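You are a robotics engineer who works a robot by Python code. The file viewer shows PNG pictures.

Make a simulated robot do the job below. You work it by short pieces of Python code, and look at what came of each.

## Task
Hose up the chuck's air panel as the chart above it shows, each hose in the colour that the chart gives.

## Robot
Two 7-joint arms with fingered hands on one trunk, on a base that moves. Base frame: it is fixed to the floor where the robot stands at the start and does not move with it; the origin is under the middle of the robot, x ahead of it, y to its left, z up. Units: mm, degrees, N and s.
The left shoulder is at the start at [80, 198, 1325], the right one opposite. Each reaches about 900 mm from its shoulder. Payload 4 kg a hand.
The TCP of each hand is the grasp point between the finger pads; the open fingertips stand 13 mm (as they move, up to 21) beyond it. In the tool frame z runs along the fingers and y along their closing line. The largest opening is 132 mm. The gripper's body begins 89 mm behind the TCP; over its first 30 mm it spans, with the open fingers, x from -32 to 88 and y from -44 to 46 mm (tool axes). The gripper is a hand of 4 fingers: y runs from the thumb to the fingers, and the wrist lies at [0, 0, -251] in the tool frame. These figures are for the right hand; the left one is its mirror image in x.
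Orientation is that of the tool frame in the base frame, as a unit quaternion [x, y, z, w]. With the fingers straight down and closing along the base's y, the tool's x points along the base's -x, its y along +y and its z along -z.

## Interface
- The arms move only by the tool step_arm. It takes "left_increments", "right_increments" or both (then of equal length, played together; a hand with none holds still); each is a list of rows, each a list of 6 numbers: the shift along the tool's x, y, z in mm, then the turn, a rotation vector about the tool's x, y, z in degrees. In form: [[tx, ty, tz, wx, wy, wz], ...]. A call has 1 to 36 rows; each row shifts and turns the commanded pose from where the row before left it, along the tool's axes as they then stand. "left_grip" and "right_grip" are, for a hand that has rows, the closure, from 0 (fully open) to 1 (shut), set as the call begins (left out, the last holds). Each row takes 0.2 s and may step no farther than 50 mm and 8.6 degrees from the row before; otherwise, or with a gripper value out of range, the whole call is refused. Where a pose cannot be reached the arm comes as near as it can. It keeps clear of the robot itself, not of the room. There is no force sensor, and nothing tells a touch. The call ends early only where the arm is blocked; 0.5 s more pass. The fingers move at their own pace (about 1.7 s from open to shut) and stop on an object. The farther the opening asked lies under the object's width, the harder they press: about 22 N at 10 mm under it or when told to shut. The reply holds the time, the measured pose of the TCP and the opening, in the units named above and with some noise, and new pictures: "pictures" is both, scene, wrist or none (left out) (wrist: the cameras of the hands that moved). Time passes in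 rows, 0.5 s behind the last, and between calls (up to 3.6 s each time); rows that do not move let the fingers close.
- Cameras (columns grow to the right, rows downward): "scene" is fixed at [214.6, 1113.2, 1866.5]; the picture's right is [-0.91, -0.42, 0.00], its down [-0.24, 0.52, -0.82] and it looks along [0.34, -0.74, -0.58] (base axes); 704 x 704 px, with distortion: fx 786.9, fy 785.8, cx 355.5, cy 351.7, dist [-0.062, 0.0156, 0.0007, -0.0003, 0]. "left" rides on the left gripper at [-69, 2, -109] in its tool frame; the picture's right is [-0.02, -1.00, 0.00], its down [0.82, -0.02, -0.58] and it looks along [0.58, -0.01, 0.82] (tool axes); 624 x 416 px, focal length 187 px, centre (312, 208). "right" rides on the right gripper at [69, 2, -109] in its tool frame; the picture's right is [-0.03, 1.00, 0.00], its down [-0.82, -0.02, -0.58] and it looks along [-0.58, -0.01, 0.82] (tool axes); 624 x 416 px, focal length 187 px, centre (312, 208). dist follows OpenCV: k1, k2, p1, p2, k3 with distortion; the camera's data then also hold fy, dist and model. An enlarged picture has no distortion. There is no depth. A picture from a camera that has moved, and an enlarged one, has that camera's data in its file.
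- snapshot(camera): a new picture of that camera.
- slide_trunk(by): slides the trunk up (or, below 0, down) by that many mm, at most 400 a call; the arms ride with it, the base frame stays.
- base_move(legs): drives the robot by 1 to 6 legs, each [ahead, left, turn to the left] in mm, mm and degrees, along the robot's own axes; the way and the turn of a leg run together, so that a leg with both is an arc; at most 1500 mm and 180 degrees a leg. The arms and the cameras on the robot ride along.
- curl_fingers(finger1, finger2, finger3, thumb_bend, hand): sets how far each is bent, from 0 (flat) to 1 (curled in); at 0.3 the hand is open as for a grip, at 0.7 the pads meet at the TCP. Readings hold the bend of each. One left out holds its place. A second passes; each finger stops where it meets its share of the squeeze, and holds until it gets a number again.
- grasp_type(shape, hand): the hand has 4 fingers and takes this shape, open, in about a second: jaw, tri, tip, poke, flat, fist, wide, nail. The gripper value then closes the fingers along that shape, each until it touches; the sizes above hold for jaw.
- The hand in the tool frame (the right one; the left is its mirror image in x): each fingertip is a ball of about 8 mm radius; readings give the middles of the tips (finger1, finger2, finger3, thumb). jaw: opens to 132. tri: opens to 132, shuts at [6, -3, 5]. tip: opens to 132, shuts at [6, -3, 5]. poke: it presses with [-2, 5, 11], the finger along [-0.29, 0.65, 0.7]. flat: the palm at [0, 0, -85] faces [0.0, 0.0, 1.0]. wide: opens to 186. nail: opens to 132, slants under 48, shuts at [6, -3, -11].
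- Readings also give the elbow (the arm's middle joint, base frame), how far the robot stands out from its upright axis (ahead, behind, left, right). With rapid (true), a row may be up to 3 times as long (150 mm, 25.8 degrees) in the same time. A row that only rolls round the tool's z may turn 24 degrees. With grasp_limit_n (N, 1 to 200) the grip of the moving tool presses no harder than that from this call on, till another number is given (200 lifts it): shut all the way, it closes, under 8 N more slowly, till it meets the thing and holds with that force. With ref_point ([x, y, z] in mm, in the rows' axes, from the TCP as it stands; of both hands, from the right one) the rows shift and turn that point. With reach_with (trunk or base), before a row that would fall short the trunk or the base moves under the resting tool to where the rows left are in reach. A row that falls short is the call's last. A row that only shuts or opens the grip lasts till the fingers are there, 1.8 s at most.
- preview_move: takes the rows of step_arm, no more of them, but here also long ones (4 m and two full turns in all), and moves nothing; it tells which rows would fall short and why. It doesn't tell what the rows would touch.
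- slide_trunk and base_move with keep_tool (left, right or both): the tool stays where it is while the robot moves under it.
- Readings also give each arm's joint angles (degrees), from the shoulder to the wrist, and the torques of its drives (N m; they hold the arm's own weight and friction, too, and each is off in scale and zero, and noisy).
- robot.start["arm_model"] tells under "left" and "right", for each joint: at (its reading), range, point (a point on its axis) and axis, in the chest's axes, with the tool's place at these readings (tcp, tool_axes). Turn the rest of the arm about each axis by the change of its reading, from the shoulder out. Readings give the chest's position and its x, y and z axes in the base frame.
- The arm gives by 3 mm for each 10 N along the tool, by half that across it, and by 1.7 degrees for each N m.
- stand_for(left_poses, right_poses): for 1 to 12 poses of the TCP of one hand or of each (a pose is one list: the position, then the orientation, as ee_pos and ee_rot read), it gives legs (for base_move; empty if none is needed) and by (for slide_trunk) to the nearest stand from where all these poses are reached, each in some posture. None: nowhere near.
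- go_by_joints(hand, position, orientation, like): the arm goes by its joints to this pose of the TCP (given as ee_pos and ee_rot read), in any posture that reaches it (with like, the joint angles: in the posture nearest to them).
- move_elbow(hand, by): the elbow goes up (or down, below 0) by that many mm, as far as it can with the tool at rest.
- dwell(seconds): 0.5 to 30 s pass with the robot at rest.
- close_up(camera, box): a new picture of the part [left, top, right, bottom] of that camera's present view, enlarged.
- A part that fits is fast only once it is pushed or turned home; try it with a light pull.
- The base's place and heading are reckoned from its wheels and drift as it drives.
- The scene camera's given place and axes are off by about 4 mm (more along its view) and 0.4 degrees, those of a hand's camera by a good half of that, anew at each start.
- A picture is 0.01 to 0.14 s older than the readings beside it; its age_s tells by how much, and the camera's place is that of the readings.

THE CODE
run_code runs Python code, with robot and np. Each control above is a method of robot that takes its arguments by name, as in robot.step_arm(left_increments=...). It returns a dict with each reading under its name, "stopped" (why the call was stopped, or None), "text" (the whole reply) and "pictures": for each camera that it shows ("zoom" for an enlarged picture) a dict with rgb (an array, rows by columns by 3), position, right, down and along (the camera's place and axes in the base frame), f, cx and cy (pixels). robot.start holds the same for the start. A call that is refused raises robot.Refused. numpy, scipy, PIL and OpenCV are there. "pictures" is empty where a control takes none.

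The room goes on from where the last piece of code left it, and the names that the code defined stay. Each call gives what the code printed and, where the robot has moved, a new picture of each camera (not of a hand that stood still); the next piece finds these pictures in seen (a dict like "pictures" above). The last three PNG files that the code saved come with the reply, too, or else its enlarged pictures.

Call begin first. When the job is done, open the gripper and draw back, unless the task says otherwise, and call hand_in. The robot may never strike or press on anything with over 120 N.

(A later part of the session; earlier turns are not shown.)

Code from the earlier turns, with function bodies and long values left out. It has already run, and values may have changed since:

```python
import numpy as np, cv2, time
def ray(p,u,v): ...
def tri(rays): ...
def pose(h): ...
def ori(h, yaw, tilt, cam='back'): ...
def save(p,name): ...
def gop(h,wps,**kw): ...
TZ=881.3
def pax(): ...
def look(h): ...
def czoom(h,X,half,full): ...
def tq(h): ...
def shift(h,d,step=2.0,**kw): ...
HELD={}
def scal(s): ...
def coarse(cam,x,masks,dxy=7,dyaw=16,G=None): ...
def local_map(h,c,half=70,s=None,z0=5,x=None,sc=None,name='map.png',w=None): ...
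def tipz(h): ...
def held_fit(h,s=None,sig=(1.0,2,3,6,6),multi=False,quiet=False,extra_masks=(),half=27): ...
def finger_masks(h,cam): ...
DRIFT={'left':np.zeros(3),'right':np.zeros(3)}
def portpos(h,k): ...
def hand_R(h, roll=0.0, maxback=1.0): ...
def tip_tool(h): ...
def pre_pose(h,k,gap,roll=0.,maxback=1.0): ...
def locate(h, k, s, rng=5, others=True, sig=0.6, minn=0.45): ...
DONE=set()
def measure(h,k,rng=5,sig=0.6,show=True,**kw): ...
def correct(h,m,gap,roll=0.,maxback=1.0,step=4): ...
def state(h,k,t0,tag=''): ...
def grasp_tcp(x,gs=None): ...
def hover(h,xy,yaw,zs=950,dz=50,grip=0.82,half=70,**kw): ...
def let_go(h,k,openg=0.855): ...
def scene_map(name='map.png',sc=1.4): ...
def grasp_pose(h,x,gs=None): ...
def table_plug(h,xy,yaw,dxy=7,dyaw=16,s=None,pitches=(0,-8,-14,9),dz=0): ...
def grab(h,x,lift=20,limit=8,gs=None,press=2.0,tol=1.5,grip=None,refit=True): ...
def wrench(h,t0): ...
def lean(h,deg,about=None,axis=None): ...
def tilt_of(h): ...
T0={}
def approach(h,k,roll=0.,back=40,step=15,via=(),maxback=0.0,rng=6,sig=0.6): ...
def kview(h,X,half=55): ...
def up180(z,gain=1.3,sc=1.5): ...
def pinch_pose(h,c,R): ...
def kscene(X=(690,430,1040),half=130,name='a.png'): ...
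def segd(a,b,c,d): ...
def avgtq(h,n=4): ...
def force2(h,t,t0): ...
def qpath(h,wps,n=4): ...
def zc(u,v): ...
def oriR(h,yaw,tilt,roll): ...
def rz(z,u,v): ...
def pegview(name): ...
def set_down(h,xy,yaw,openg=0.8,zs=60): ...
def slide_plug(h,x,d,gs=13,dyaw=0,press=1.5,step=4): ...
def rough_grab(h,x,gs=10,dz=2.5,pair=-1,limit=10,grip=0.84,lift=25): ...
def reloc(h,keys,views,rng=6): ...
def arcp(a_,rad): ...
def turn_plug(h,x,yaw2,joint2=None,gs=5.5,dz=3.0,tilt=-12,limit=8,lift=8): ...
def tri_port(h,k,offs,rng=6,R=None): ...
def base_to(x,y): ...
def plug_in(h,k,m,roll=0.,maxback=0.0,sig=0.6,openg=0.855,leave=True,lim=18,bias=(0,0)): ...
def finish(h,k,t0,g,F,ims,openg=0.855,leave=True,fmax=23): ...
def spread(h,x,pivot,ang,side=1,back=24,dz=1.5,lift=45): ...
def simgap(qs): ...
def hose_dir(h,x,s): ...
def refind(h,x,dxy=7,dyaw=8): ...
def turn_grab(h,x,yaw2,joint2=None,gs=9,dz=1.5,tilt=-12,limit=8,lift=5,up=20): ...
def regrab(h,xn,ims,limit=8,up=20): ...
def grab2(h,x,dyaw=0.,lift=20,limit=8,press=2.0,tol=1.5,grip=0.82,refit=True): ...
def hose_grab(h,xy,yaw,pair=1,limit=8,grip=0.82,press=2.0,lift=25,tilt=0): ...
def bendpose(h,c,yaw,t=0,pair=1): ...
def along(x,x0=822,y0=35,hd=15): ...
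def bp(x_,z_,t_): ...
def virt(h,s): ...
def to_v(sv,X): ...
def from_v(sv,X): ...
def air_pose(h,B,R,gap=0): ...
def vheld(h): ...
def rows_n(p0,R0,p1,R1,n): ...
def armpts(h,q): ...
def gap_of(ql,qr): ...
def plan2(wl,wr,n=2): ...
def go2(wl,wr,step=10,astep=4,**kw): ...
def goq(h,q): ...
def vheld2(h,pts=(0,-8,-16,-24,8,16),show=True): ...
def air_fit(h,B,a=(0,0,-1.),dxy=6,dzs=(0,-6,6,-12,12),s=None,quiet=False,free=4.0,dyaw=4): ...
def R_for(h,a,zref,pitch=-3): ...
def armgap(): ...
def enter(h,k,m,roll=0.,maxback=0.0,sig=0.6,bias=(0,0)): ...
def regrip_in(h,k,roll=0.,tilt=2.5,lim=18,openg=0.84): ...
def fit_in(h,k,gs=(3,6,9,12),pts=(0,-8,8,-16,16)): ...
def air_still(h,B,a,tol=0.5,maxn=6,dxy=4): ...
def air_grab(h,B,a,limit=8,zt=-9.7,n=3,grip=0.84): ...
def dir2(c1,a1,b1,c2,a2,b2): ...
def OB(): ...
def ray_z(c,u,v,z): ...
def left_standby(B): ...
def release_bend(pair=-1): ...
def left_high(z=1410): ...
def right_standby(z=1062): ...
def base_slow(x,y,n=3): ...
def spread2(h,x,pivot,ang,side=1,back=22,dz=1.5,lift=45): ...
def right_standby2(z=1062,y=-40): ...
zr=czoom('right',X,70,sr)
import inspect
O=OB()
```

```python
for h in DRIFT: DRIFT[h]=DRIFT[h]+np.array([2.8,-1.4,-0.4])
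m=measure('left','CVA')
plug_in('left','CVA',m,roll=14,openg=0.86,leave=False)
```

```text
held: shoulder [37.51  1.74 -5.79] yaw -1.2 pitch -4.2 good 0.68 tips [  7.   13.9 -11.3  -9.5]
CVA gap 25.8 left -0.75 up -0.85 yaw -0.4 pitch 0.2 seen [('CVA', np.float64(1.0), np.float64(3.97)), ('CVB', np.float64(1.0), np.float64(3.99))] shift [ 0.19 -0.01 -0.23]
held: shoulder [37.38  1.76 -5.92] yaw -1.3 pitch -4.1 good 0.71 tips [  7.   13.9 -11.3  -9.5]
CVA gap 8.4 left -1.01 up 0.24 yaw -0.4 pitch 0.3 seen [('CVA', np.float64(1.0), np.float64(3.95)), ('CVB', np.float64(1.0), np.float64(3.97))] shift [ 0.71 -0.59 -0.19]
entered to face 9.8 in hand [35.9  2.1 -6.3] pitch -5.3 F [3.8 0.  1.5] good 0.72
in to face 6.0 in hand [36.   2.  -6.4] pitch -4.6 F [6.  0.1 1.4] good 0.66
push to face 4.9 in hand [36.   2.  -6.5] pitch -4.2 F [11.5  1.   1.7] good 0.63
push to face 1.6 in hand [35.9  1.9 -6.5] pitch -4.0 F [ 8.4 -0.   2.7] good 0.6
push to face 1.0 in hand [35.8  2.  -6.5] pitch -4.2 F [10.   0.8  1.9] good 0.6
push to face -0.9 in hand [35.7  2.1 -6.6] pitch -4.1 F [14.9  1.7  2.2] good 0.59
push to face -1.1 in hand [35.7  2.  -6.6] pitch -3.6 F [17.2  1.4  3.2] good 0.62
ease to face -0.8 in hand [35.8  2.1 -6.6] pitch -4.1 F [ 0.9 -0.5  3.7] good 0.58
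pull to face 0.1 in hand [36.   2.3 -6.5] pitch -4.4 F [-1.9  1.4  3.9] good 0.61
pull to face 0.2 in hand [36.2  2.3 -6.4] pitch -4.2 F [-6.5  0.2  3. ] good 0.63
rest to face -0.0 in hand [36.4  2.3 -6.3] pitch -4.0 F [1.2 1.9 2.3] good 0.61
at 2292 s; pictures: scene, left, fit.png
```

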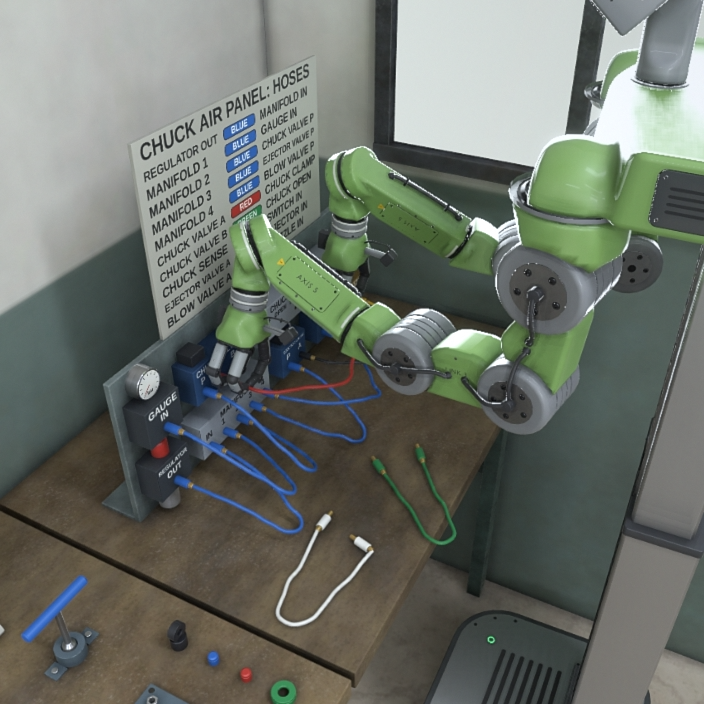

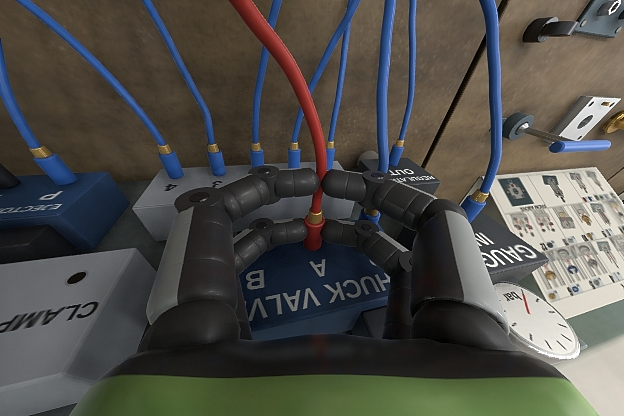

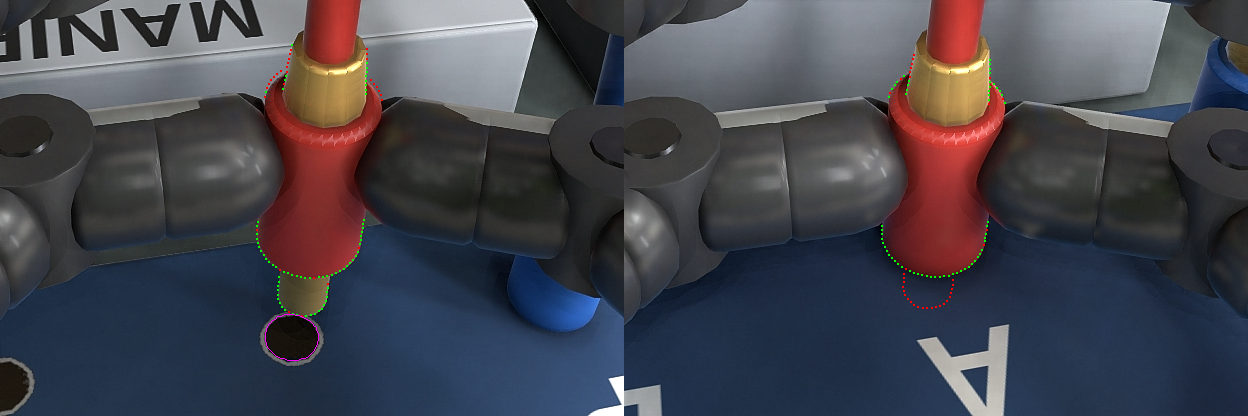

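```python
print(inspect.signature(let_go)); c=let_go.__code__; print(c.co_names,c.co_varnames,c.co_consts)
c=plug_in.__code__; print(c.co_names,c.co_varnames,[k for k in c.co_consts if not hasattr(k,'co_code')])
print(DONE); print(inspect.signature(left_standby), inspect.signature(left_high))
```

```text
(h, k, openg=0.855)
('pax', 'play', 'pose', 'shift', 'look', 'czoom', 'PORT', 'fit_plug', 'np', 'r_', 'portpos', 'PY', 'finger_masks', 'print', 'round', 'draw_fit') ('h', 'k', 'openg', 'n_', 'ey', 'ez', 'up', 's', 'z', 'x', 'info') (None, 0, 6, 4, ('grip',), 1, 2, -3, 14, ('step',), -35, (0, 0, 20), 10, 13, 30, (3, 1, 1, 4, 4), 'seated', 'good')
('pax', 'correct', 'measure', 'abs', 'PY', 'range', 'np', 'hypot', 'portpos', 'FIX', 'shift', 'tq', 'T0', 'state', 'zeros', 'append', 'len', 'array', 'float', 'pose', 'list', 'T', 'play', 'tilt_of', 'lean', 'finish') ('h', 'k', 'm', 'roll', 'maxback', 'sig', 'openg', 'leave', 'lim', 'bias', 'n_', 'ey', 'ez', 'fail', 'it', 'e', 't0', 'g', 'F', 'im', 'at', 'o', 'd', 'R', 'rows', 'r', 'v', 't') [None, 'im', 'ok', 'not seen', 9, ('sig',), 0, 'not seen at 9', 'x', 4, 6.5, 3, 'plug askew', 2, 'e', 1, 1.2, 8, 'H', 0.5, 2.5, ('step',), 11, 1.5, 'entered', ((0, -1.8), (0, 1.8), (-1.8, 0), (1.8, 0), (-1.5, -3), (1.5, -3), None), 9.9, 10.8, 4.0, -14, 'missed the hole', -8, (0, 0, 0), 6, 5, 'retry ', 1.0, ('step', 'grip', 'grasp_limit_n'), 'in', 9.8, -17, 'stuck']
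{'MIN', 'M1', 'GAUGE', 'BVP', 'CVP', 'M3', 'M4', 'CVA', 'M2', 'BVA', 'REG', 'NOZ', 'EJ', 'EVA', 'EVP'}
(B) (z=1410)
at 2292 s; pictures: none, as the robot has not moved
```

```python
o=let_go('left','CVA',0.86)
print(pose('left')[0])
gop('left',[(np.array([790,290,1135.]),ori('left',0,12))])
gop('left',[(np.array([765,330,1150.]),ori('left',0,16))])
print(armgap())
m=approach('right','CLAMP',roll=0,back=10,via=[(np.array([775,108,1108.]),ori('right',0,2))],rng=8,sig=2)
```

```text
seated CVA [-0.6 -0.5 -0.4  0.8 -2.8] 0.63
[ 799.9  253.8 1093.9]
left at [ 789.7  292.9 1138. ] err [-0.3  2.9  3. ] [-0.13 -0.17  0.1 ] w 19.1 q [-0.7, -17.5, 90.0, 51.0, 57.4, -145.0, -30.2]
left at [ 764.7  328.8 1149.3] err [-0.3 -1.2 -0.7] [0.11 0.13 0.02] w 19.1 q [4.8, -27.2, 93.2, 62.0, 59.9, -146.5, -33.9]
(np.float64(299.9175499663631),)
held: shoulder [-37.78   1.36 -13.91] yaw 3.8 pitch 1.3 good 0.72 tips [  7.6  12.3 -12.3  -9.6]
CLAMP gap 21.8 left 0.83 up -1.39 yaw 0.8 pitch 1.1 seen [('CLAMP', np.float64(1.0), np.float64(4.02)), ('OPEN', np.float64(1.0), np.float64(4.03))] shift [-1.3   0.19  0.61]
at 2302 s; pictures: scene, right, left, fit.png
```

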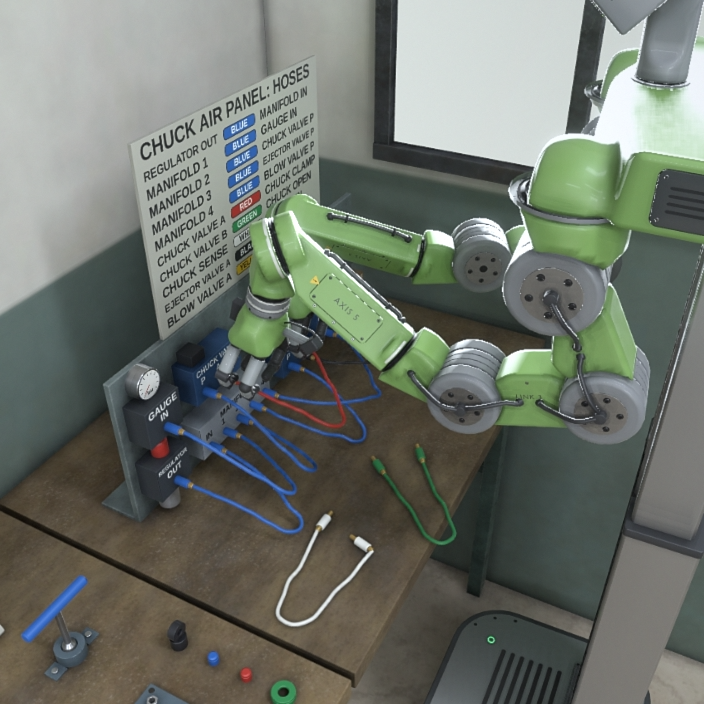

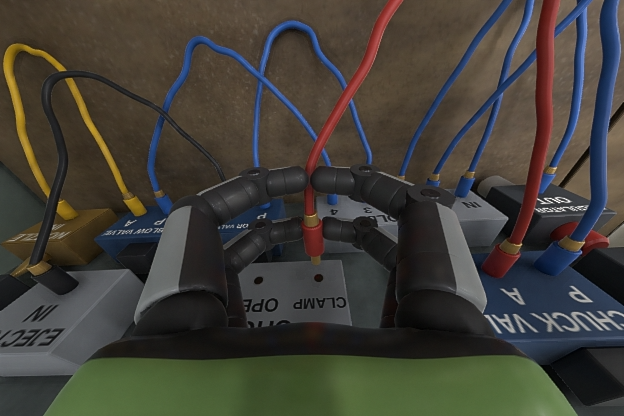

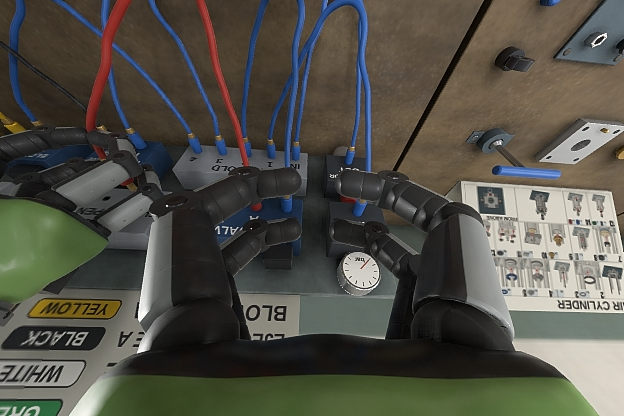

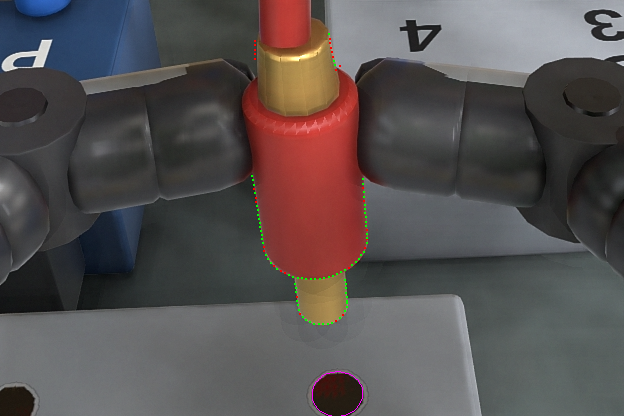

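```python
DRIFT['right']=DRIFT['right']+np.array([-1.0,0.1,0.3])
plug_in('right','CLAMP',m,roll=0,openg=0.86,bias=(0,-0.6),leave=False)
```

```text
held: shoulder [-37.65   1.37 -14.02] yaw 3.7 pitch 1.6 good 0.76 tips [  7.6  12.3 -12.3  -9.6]
CLAMP gap 9.1 left -0.26 up 0.20 yaw -0.2 pitch 1.6 seen [('CLAMP', np.float64(1.0), np.float64(3.97)), ('OPEN', np.float64(1.0), np.float64(3.98))] shift [ 0.39  1.14 -0.23]
entered to face 8.3 in hand [-37.3   1.6 -13.6] pitch 0.9 F [3.3 0.  0.8] good 0.69
in to face 4.0 in hand [-37.1   1.4 -13.5] pitch 2.2 F [ 4.4 -0.1  1.5] good 0.61
push to face 3.8 in hand [-36.8   1.2 -13.8] pitch 1.5 F [ 7.1 -0.   2.5] good 0.63
push to face 0.2 in hand [-36.3   1.2 -13.9] pitch 0.2 F [ 7.1 -0.4  2.7] good 0.6
push to face -1.1 in hand [-36.1   1.1 -13.9] pitch -1.1 F [8.4 0.3 2.1] good 0.62
push to face -1.2 in hand [-35.7   0.9 -14. ] pitch -1.9 F [11.9  0.2  3.1] good 0.61
ease to face -0.5 in hand [-36.1   1.  -14.1] pitch -2.2 F [ 4.3 -0.7  1.1] good 0.62
pull to face -0.4 in hand [-36.3   1.  -14. ] pitch -2.9 F [-1.  -0.4  1.6] good 0.65
pull to face -0.7 in hand [-36.6   1.1 -14. ] pitch -2.9 F [-3.6 -0.8  0.8] good 0.64
rest to face -1.0 in hand [-36.7   1.1 -13.9] pitch -3.4 F [-1.1 -0.   0.4] good 0.67
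at 2314 s; pictures: scene, right, fit.png
```

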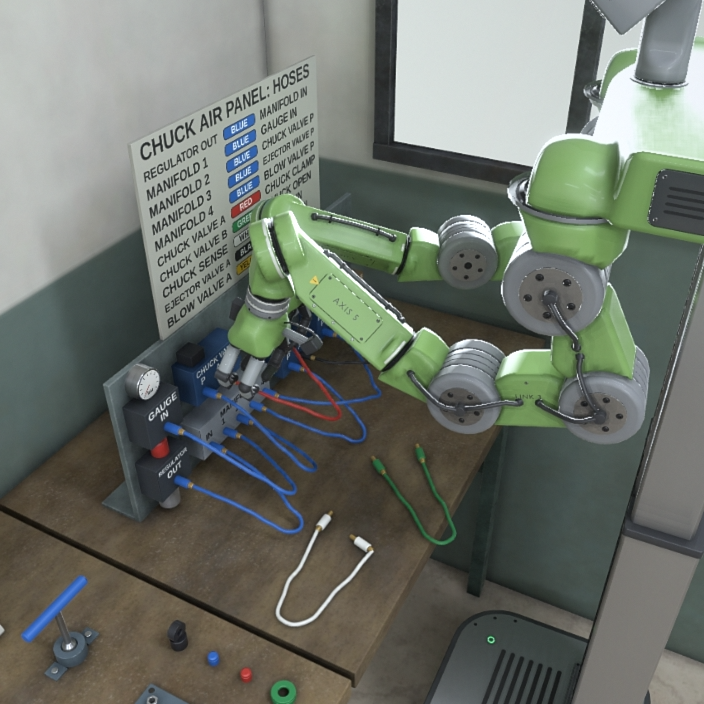

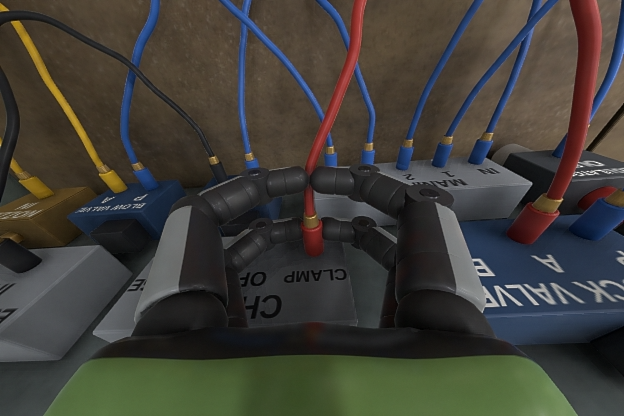

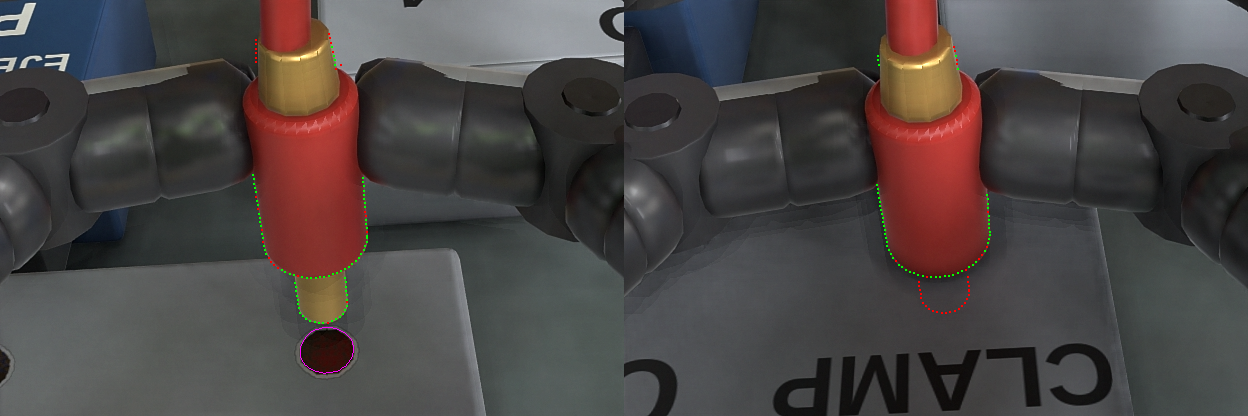

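```python
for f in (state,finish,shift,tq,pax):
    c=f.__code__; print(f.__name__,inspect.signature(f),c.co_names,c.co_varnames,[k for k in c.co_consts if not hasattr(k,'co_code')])
print(T0.keys() if hasattr(T0,'keys') else T0)
```

```text
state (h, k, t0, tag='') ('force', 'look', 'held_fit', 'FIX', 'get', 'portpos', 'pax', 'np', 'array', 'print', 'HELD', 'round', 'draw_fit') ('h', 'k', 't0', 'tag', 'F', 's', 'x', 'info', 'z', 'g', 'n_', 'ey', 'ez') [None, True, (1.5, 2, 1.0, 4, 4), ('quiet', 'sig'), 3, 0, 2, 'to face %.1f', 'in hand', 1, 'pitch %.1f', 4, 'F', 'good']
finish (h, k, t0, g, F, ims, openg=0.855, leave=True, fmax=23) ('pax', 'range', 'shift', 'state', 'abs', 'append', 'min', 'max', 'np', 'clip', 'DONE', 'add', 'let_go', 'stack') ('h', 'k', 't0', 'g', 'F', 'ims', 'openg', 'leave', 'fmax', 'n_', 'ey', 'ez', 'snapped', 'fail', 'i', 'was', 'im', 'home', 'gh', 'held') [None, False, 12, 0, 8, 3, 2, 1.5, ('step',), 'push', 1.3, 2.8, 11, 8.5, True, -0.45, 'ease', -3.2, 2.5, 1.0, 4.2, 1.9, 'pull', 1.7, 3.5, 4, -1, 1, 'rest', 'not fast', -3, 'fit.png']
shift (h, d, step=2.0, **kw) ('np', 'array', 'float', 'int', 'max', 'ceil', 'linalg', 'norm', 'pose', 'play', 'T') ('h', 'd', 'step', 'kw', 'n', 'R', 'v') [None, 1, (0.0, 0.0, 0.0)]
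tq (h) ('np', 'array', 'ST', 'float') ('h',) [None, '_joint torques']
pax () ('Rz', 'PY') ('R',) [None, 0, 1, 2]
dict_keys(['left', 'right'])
at 2314 s; pictures: none, as the robot has not moved
```

```python
n_,ey,ez=pax(); print(n_)
t0=tq('right')
shift('right',n_*5,step=1.5); o=state('right','CLAMP',t0,'push')
shift('right',-n_*5,step=1.5); o=state('right','CLAMP',t0,'ease')
shift('right',-n_*2.5,step=1.5); o=state('right','CLAMP',t0,'pull')
shift('right',-n_*1.2,step=1.5); o=state('right','CLAMP',t0,'pull')
shift('right',n_*3.5,step=1.5); o=state('right','CLAMP',t0,'rest')
```

```text
[ 1.   -0.05 -0.  ]
push to face -0.9 in hand [-36.1   1.  -13.9] pitch -3.2 F [ 8.9 -0.   1.1] good 0.65
ease to face -1.6 in hand [-36.3   1.1 -14. ] pitch -3.0 F [0.4 0.3 1. ] good 0.66
pull to face -1.6 in hand [-36.5   1.1 -14. ] pitch -3.3 F [-2.4 -0.7  0.4] good 0.68
pull to face -0.9 in hand [-37.    1.4 -13.9] pitch -3.2 F [-5.1 -0.8 -0.3] good 0.62
rest to face -0.8 in hand [-36.8   1.3 -13.7] pitch -3.2 F [ 0.1 -0.4 -0.3] good 0.65
at 2318 s; pictures: scene, 3902_zoom.png, 3905_zoom.png, 3908_zoom.png
```

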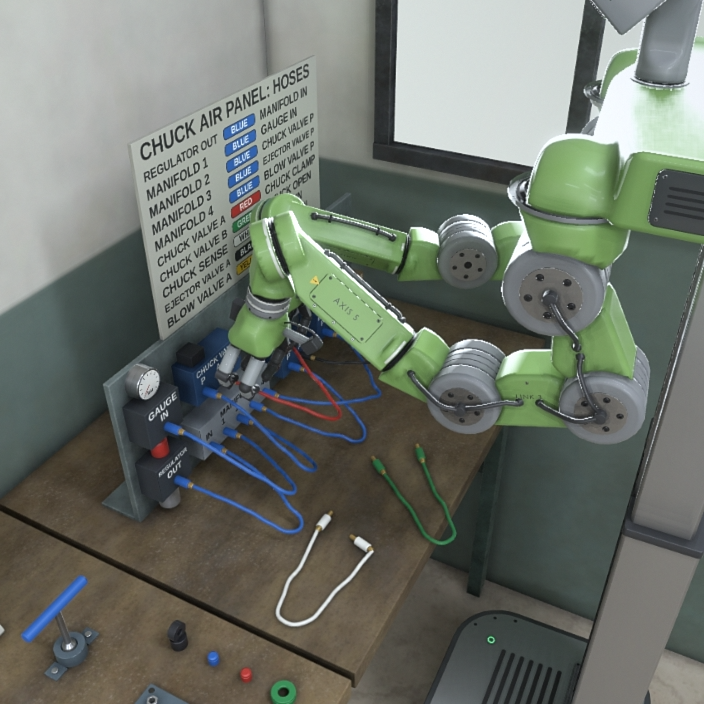

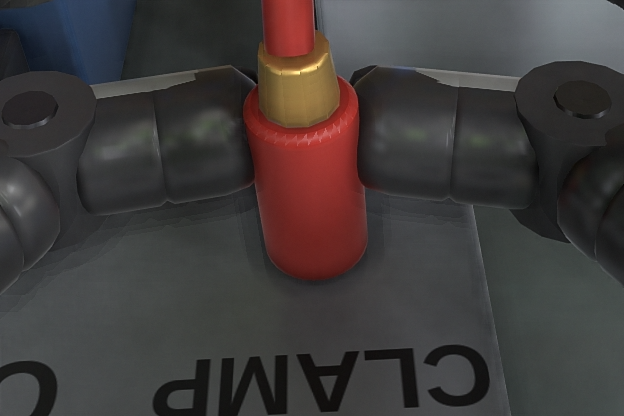

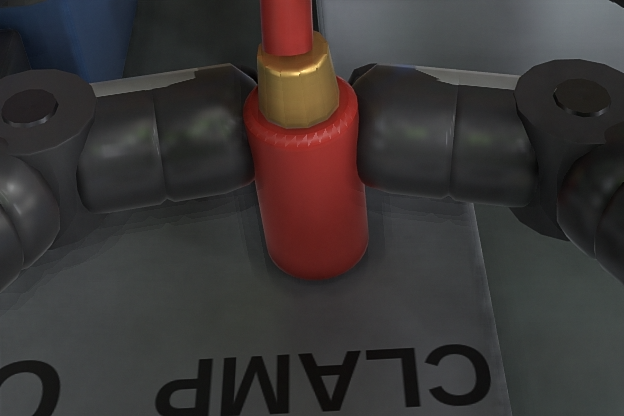

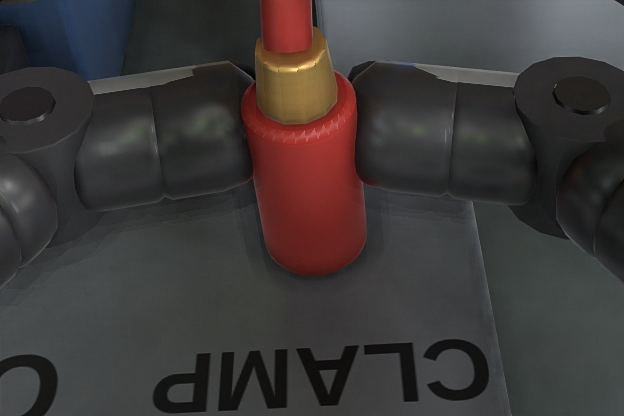

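```python
o=let_go('right','CLAMP',0.86)
gop('right',[(np.array([780,100,1135.]),ori('right',0,12))])
gop('right',[(np.array([760,-40,1150.]),ori('right',0,16))])
base_to(125,-10)
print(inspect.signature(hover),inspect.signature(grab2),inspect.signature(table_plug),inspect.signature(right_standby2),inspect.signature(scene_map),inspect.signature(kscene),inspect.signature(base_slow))
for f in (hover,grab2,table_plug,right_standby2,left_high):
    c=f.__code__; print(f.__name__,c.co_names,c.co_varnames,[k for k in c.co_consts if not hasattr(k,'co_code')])
```

```text
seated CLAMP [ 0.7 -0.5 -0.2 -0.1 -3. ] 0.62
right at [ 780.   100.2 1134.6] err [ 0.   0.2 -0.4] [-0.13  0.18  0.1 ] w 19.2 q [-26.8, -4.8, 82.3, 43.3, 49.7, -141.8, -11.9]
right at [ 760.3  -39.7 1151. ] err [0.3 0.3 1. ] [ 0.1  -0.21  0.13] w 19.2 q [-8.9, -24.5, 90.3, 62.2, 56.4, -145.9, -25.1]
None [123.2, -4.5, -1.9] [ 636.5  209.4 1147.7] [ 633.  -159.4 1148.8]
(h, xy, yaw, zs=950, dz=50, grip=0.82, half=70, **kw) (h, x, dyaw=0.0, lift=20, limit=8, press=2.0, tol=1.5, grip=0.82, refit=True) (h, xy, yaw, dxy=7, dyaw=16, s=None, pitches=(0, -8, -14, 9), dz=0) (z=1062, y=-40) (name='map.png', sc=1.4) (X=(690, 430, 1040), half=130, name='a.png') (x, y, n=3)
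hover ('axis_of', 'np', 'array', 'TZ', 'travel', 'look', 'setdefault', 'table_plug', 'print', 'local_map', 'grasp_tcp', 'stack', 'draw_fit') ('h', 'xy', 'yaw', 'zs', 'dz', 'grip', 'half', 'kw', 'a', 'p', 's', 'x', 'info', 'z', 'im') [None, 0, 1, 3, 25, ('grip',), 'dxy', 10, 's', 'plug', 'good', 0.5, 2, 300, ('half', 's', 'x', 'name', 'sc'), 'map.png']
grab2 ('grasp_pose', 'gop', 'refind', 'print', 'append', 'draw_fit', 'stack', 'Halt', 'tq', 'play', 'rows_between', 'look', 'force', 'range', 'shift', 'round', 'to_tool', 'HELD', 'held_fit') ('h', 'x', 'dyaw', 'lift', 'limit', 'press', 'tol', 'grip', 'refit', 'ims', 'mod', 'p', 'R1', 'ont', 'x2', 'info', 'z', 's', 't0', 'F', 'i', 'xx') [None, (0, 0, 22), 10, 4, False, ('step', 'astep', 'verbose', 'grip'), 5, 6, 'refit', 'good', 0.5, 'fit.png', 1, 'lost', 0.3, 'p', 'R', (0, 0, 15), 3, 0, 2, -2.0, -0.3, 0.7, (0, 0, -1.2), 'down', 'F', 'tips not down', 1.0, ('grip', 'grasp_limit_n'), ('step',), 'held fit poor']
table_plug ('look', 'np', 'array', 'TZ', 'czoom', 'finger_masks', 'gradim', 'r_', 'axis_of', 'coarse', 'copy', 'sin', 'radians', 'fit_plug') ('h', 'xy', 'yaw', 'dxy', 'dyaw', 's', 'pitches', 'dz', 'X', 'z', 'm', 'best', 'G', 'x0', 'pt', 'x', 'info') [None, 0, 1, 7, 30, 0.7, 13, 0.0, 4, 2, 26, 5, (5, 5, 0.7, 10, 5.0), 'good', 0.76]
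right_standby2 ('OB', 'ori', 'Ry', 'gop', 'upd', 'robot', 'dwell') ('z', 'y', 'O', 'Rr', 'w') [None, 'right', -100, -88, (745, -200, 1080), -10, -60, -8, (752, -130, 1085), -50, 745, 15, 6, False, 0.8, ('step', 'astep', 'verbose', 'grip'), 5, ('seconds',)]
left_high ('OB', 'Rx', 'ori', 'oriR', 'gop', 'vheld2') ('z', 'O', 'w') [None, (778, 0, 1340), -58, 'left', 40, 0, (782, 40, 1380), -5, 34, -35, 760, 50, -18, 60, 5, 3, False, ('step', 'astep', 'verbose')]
at 2326 s; pictures: scene, right, left, 3914_zoom.png
```

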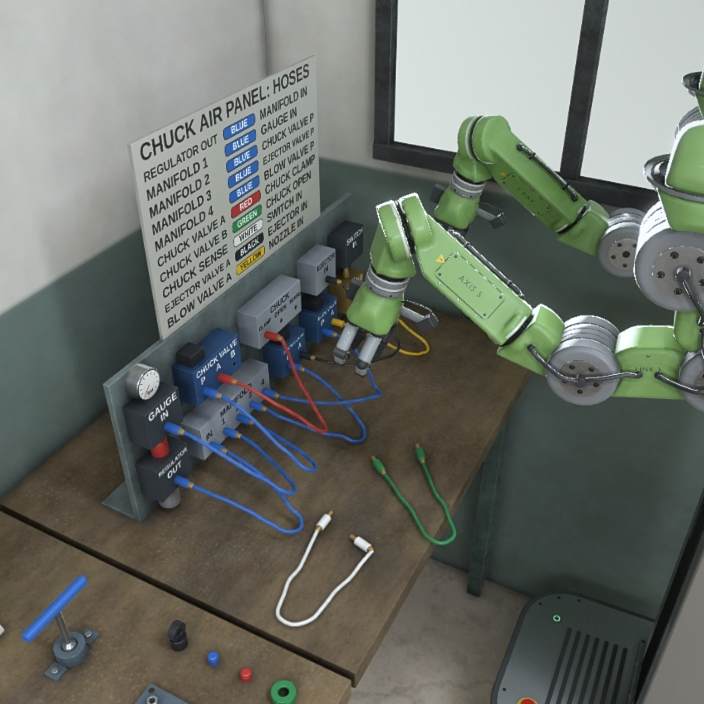

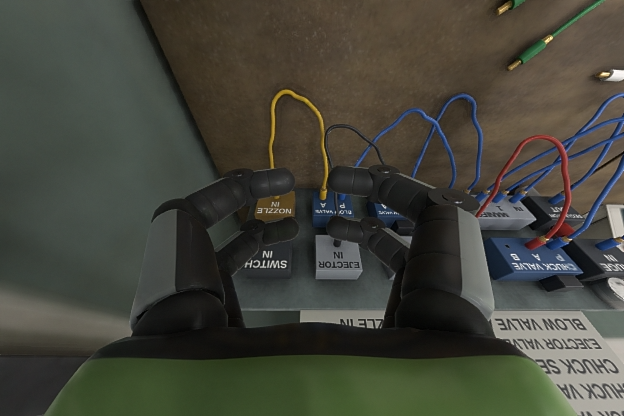

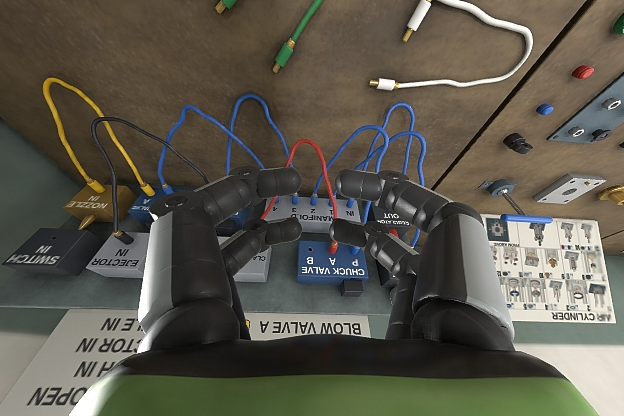

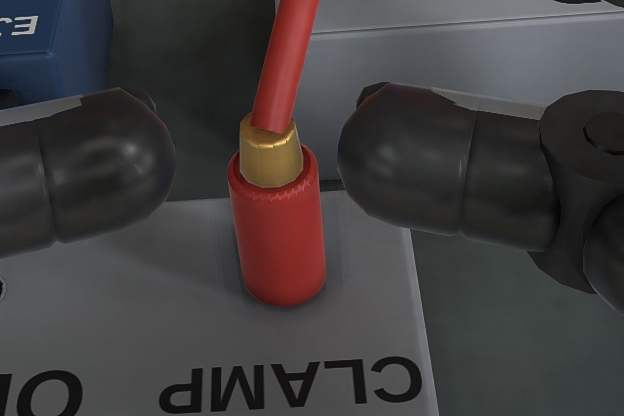

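```python
def onpl(p,u,v,z=TZ+7):
    o,d=ray(p,u,v); return o+d*(z-o[2])/d[2]
L=seen['left']
for uv in [(278,66),(291,44),(222,8),(380,84),(410,30)]: print(uv,onpl(L,*uv))
scene_map()
print(pose('left'),pose('right'))
```

```text
(278, 66) [625.45 154.31 888.3 ]
(291, 44) [599.51 175.61 888.3 ]
(222, 8) [566.96  90.34 888.3 ]
(380, 84) [644.87 315.62 888.3 ]
(410, 30) [581.   336.42 888.3 ]
(array([ 636.5,  209.4, 1147.7]), array([[ 0.96, -0.  ,  0.27],
       [-0.  , -1.  , -0.  ],
       [ 0.27, -0.  , -0.96]])) (array([ 633. , -159.4, 1148.8]), array([[-0.96,  0.  ,  0.27],
       [ 0.  ,  1.  , -0.  ],
       [-0.27, -0.  , -0.96]]))
at 2326 s; pictures: map.png
```

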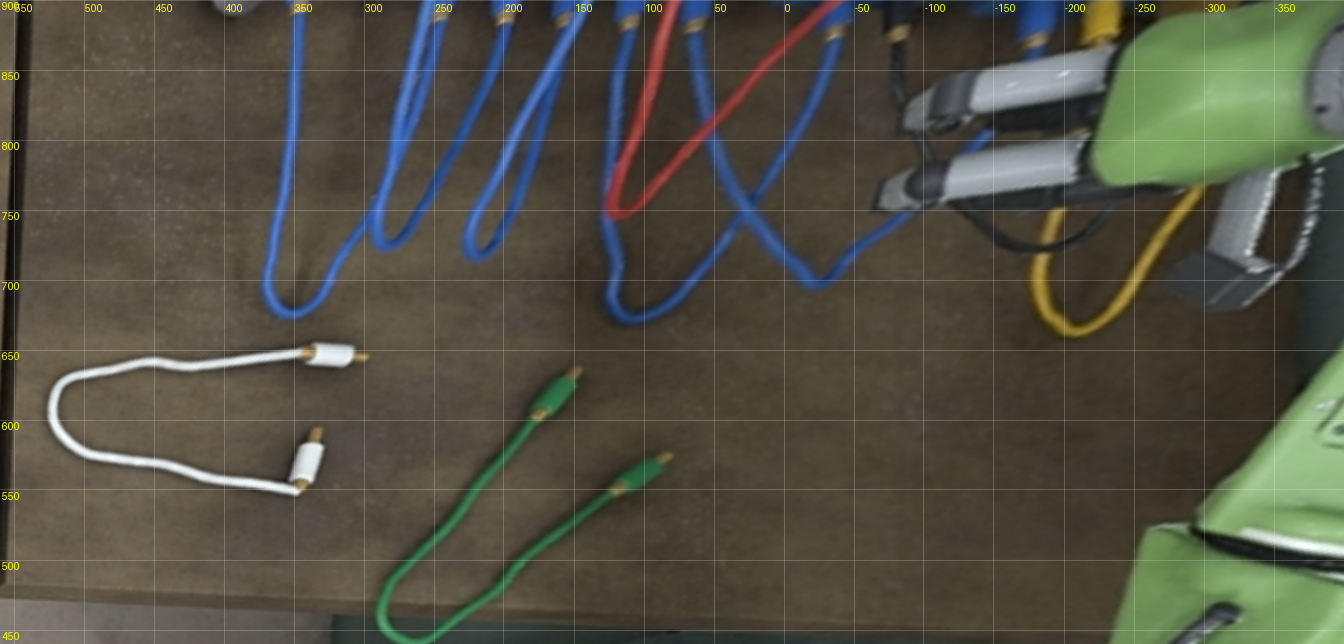

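```python
gop('left',[(np.array([595,190,1075.]),ori('left',-30,0))])
x,info=hover('left',(626,154),-40,zs=None)
print(x,info['good'])
```

```text
left at [ 591.8  185.9 1075.6] err [-3.2 -4.1  0.6] [ 0.13 -0.39 -0.13] w 19.1 q [1.5, -27.2, 90.1, 52.8, 65.8, -154.8, -54.1]
plug [626.   153.46 887.99 -39.78   1.83] good 0.81
[626.   153.46 887.99 -39.78   1.83] 0.81
at 2330 s; pictures: scene, right, left, map.png
```

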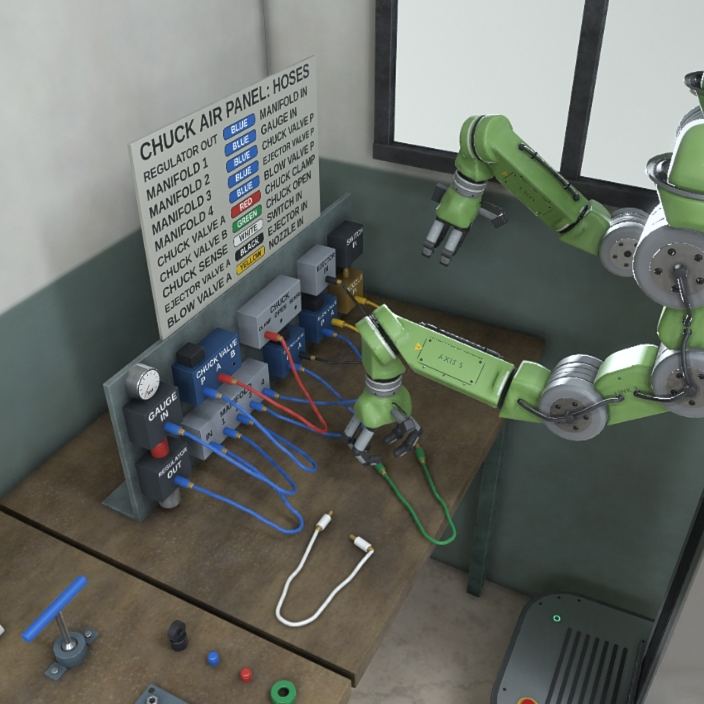

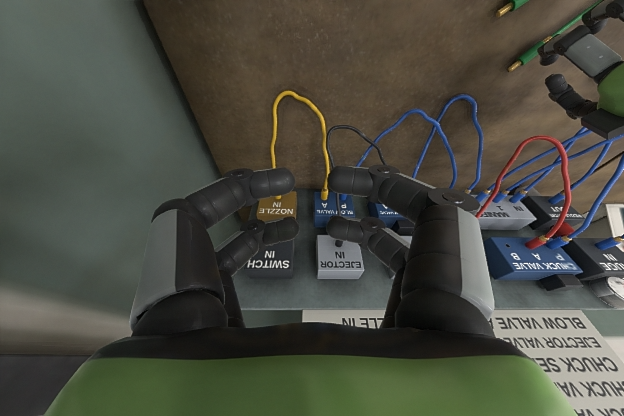

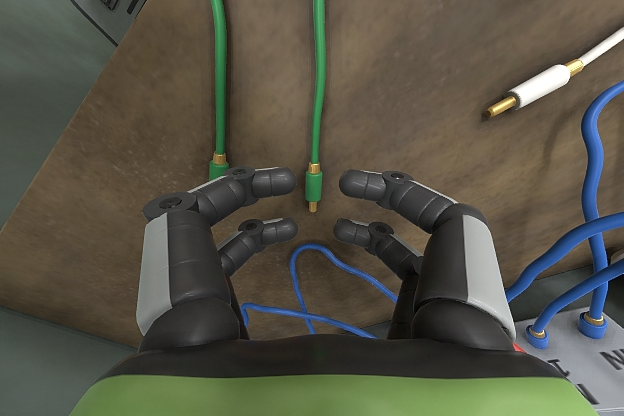

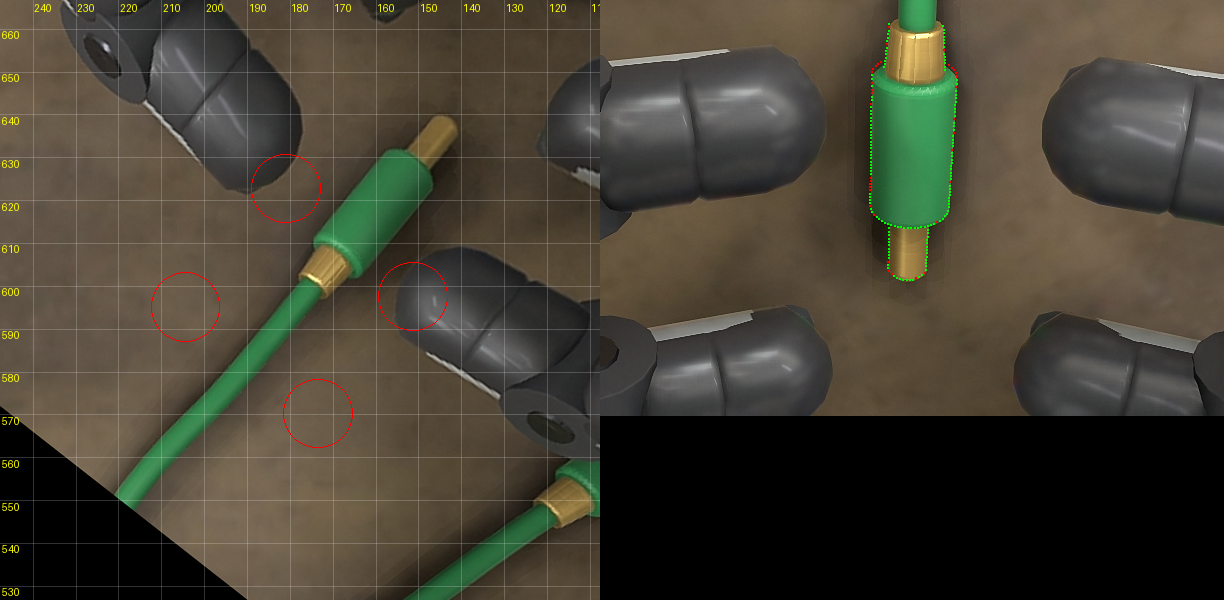

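```python
o=grab2('left',x,dyaw=0,grip=0.83)
print(HELD['left'],pose('left')[0])
```

```text
refit [626.   153.3  888.45 -39.85   2.36] 0.82
down [ 0.13 -1.17 -1.12] F [ 1.5  0.8 -4. ]
held: shoulder [ 37.38   0.7  -11.1 ] yaw -1.5 pitch 1.7 good 0.89 tips [  6.5  12.  -12.4 -10.3]
held: shoulder [ 37.65   0.7  -10.93] yaw -1.4 pitch 2.2 good 0.88 tips [  6.5  12.  -12.4 -10.3]
(array([ 37.65,   0.7 , -10.93]), array([ 1.  ,  0.02, -0.04])) [594.4 177.8 898. ]
at 2336 s; pictures: scene, left, fit.png
```

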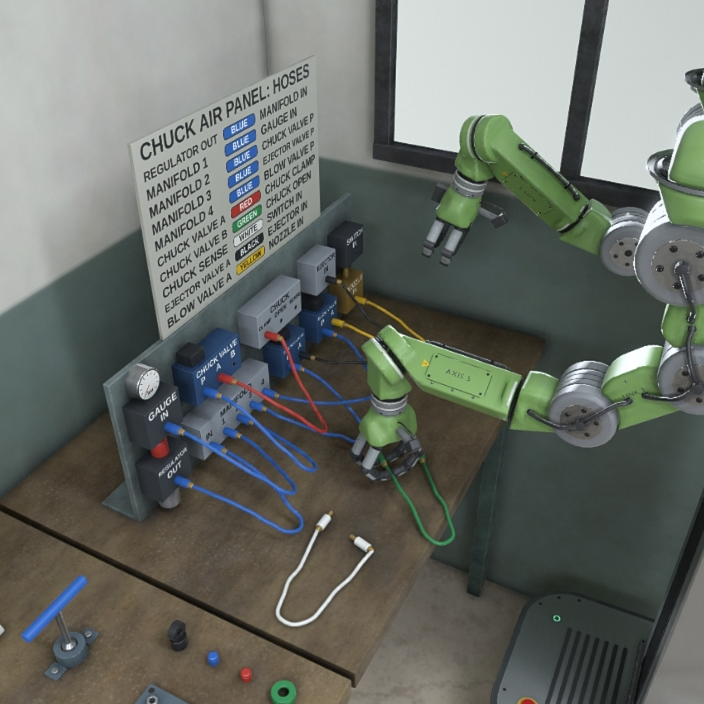

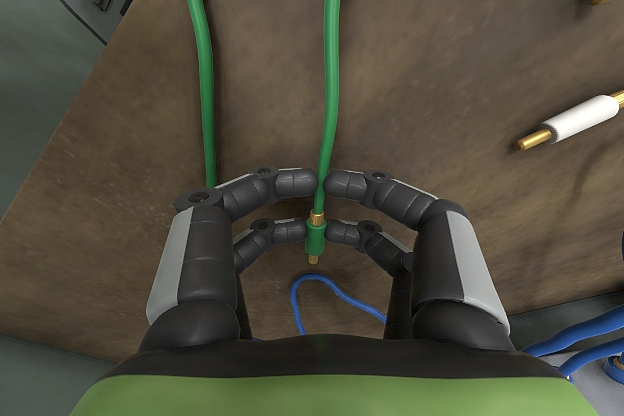

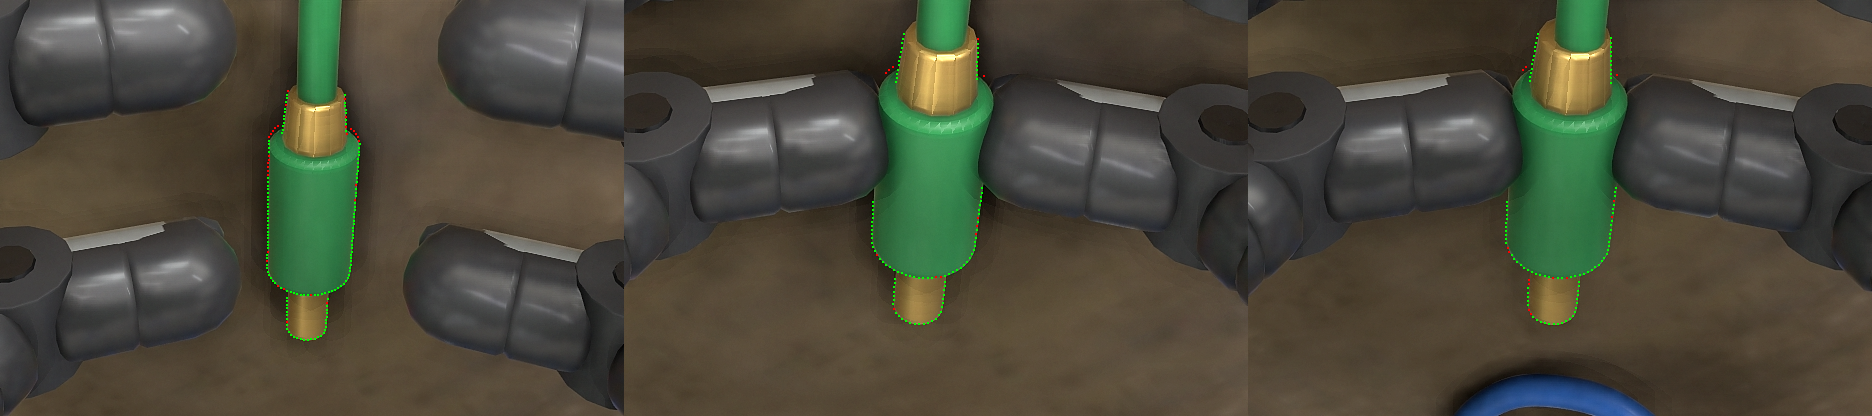

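```python
O=OB(); print(O)
gop('left',[(np.array([596,172,1000.]),ori('left',-38,8)),(np.array([605,140,1130.]),ori('left',-32,25)),(np.array([618,100,1270.]),ori('left',-24,45))],step=9,astep=3)
gop('left',[(O+[762,50,1410],ori('left',-18,60))],step=6,astep=3)
right_standby2()
x=held_fit('left')
```

```text
[-129.1   12.1    0. ]
left at [ 619.7   98.4 1269.2] err [ 1.7 -1.6 -0.8] [ 0.26  0.25 -0.02] w 5.5 q [-1.7, -37.5, 91.7, 93.8, 63.4, -132.1, -53.0]
left at [ 631.3   63.2 1411.4] err [-1.6  1.1  1.4] [ 0.02  0.06 -0.21] w 5.5 q [-12.4, -19.1, 96.3, 89.9, 55.4, -136.5, -39.6]
held: shoulder [ 37.53   0.6  -10.9 ] yaw -2.1 pitch 1.3 good 0.83 tips [  6.5  12.  -12.4 -10.3]
at 2363 s; pictures: scene, right, left, 3952_zoom.png
```

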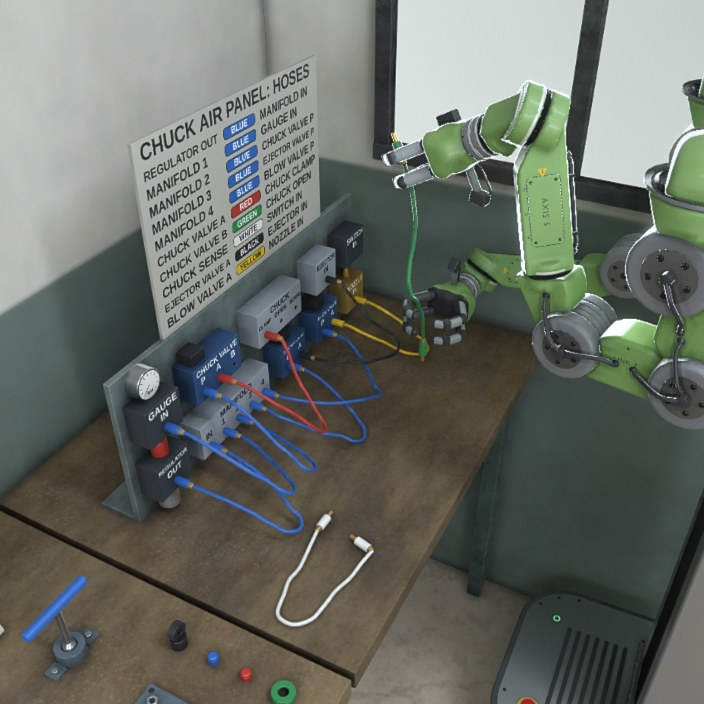

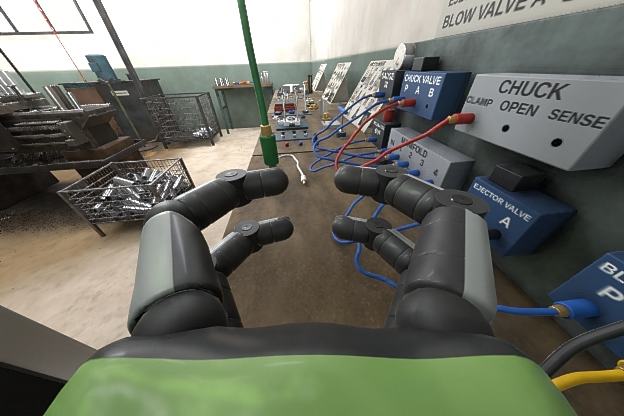

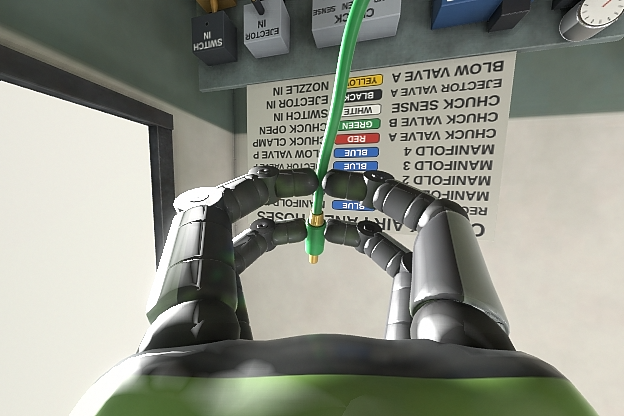

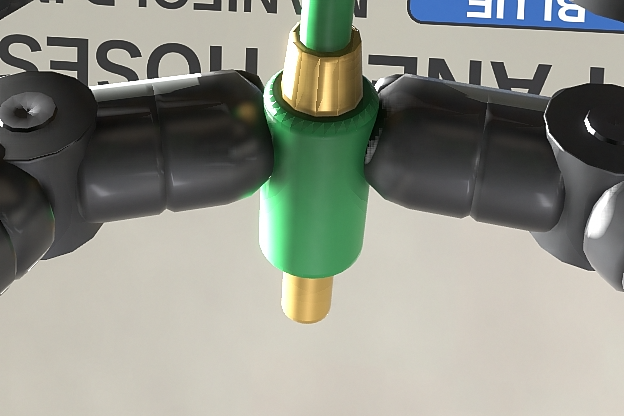

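```python
X=np.array([588,45,1075.])
zr=czoom('right',X,70,look('right')); save(zr['rgb'],'a.png')
zs=scal(kscene(X,45,'b.png'))
```

```text
Traceback (most recent call last):
  File "code336", line 2, in <module>
    zr=czoom('right',X,70,look('right')); save(zr['rgb'],'a.png')
                                          ~~~~^^^^^^^^^^^^^^^^^^^
AttributeError: 'numpy.ndarray' object has no attribute 'save'. Did you mean: 'ravel'?
at 2363 s; pictures: 3955_zoom.png
```

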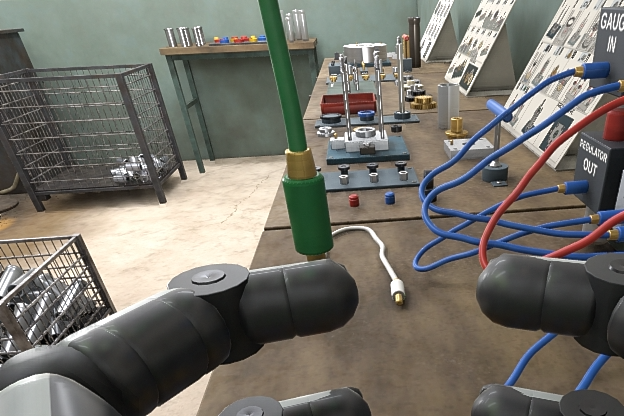

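```python
zs=scal(kscene(X,45,'b.png'))
```

```text
at 2363 s; pictures: b.png
```

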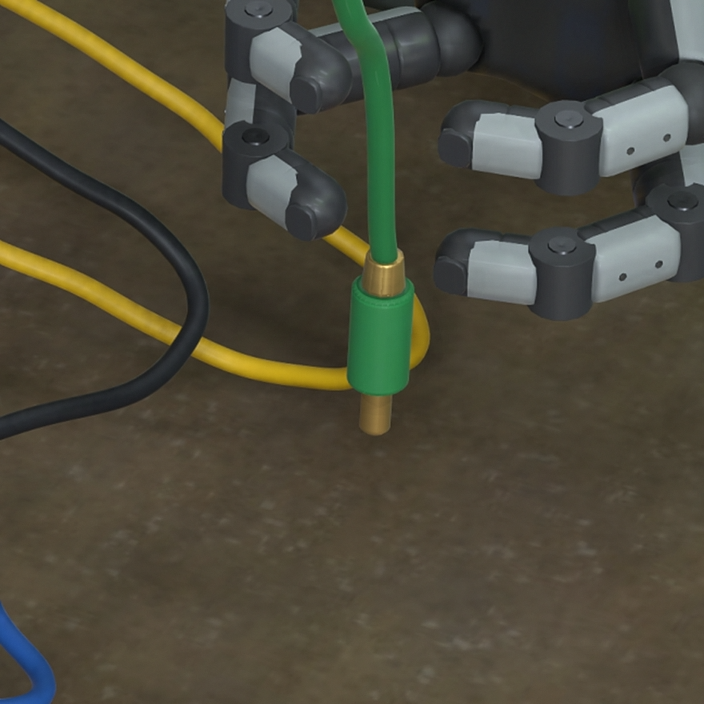

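```python
r=tri([ray(zr,297,151),ray(zs,384,257)]); print(r)
print('hose',dir2(zr,(283,75),(297,151),zs,(381,160),(384,257)))
print('plug',dir2(zr,(297,151),(315,250),zs,(384,257),(375,428)))
J=r[0]; B=J+34.5*np.array([0,0,-1.0]); Rr=ori('right',-100,-88)
gop('right',[(air_pose('right',B,Rr,42),Rr)])
robot.dwell(seconds=1)
out=air_fit('right',B)
B,a=out[0],out[1]; print(B,a,out[2]['good']); save(out[3],'fit.png')
```

```text
(array([ 587.3 ,   42.71, 1095.33]), array([1.05, 1.05]))
hose [ 0.03 -0.28 -0.96]
plug [ 0.02 -0.07 -1.  ]
right at [ 582.1   14.8 1097.3] err [-0.05  1.3  -2.59] [ 0.15 -0.07  0.02] w 24.8 q [2.2, -37.1, 82.3, 35.9, 120.1, -100.5, 22.2]
hanging [ 586.6   42.1 1059.6] tool [-37.9  -0.3  28.2] ang [-0.2 -0.7] good 0.77
[ 586.63   42.11 1059.61] [-0.01 -0.02 -1.  ] 0.77
at 2366 s; pictures: scene, right, fit.png
```

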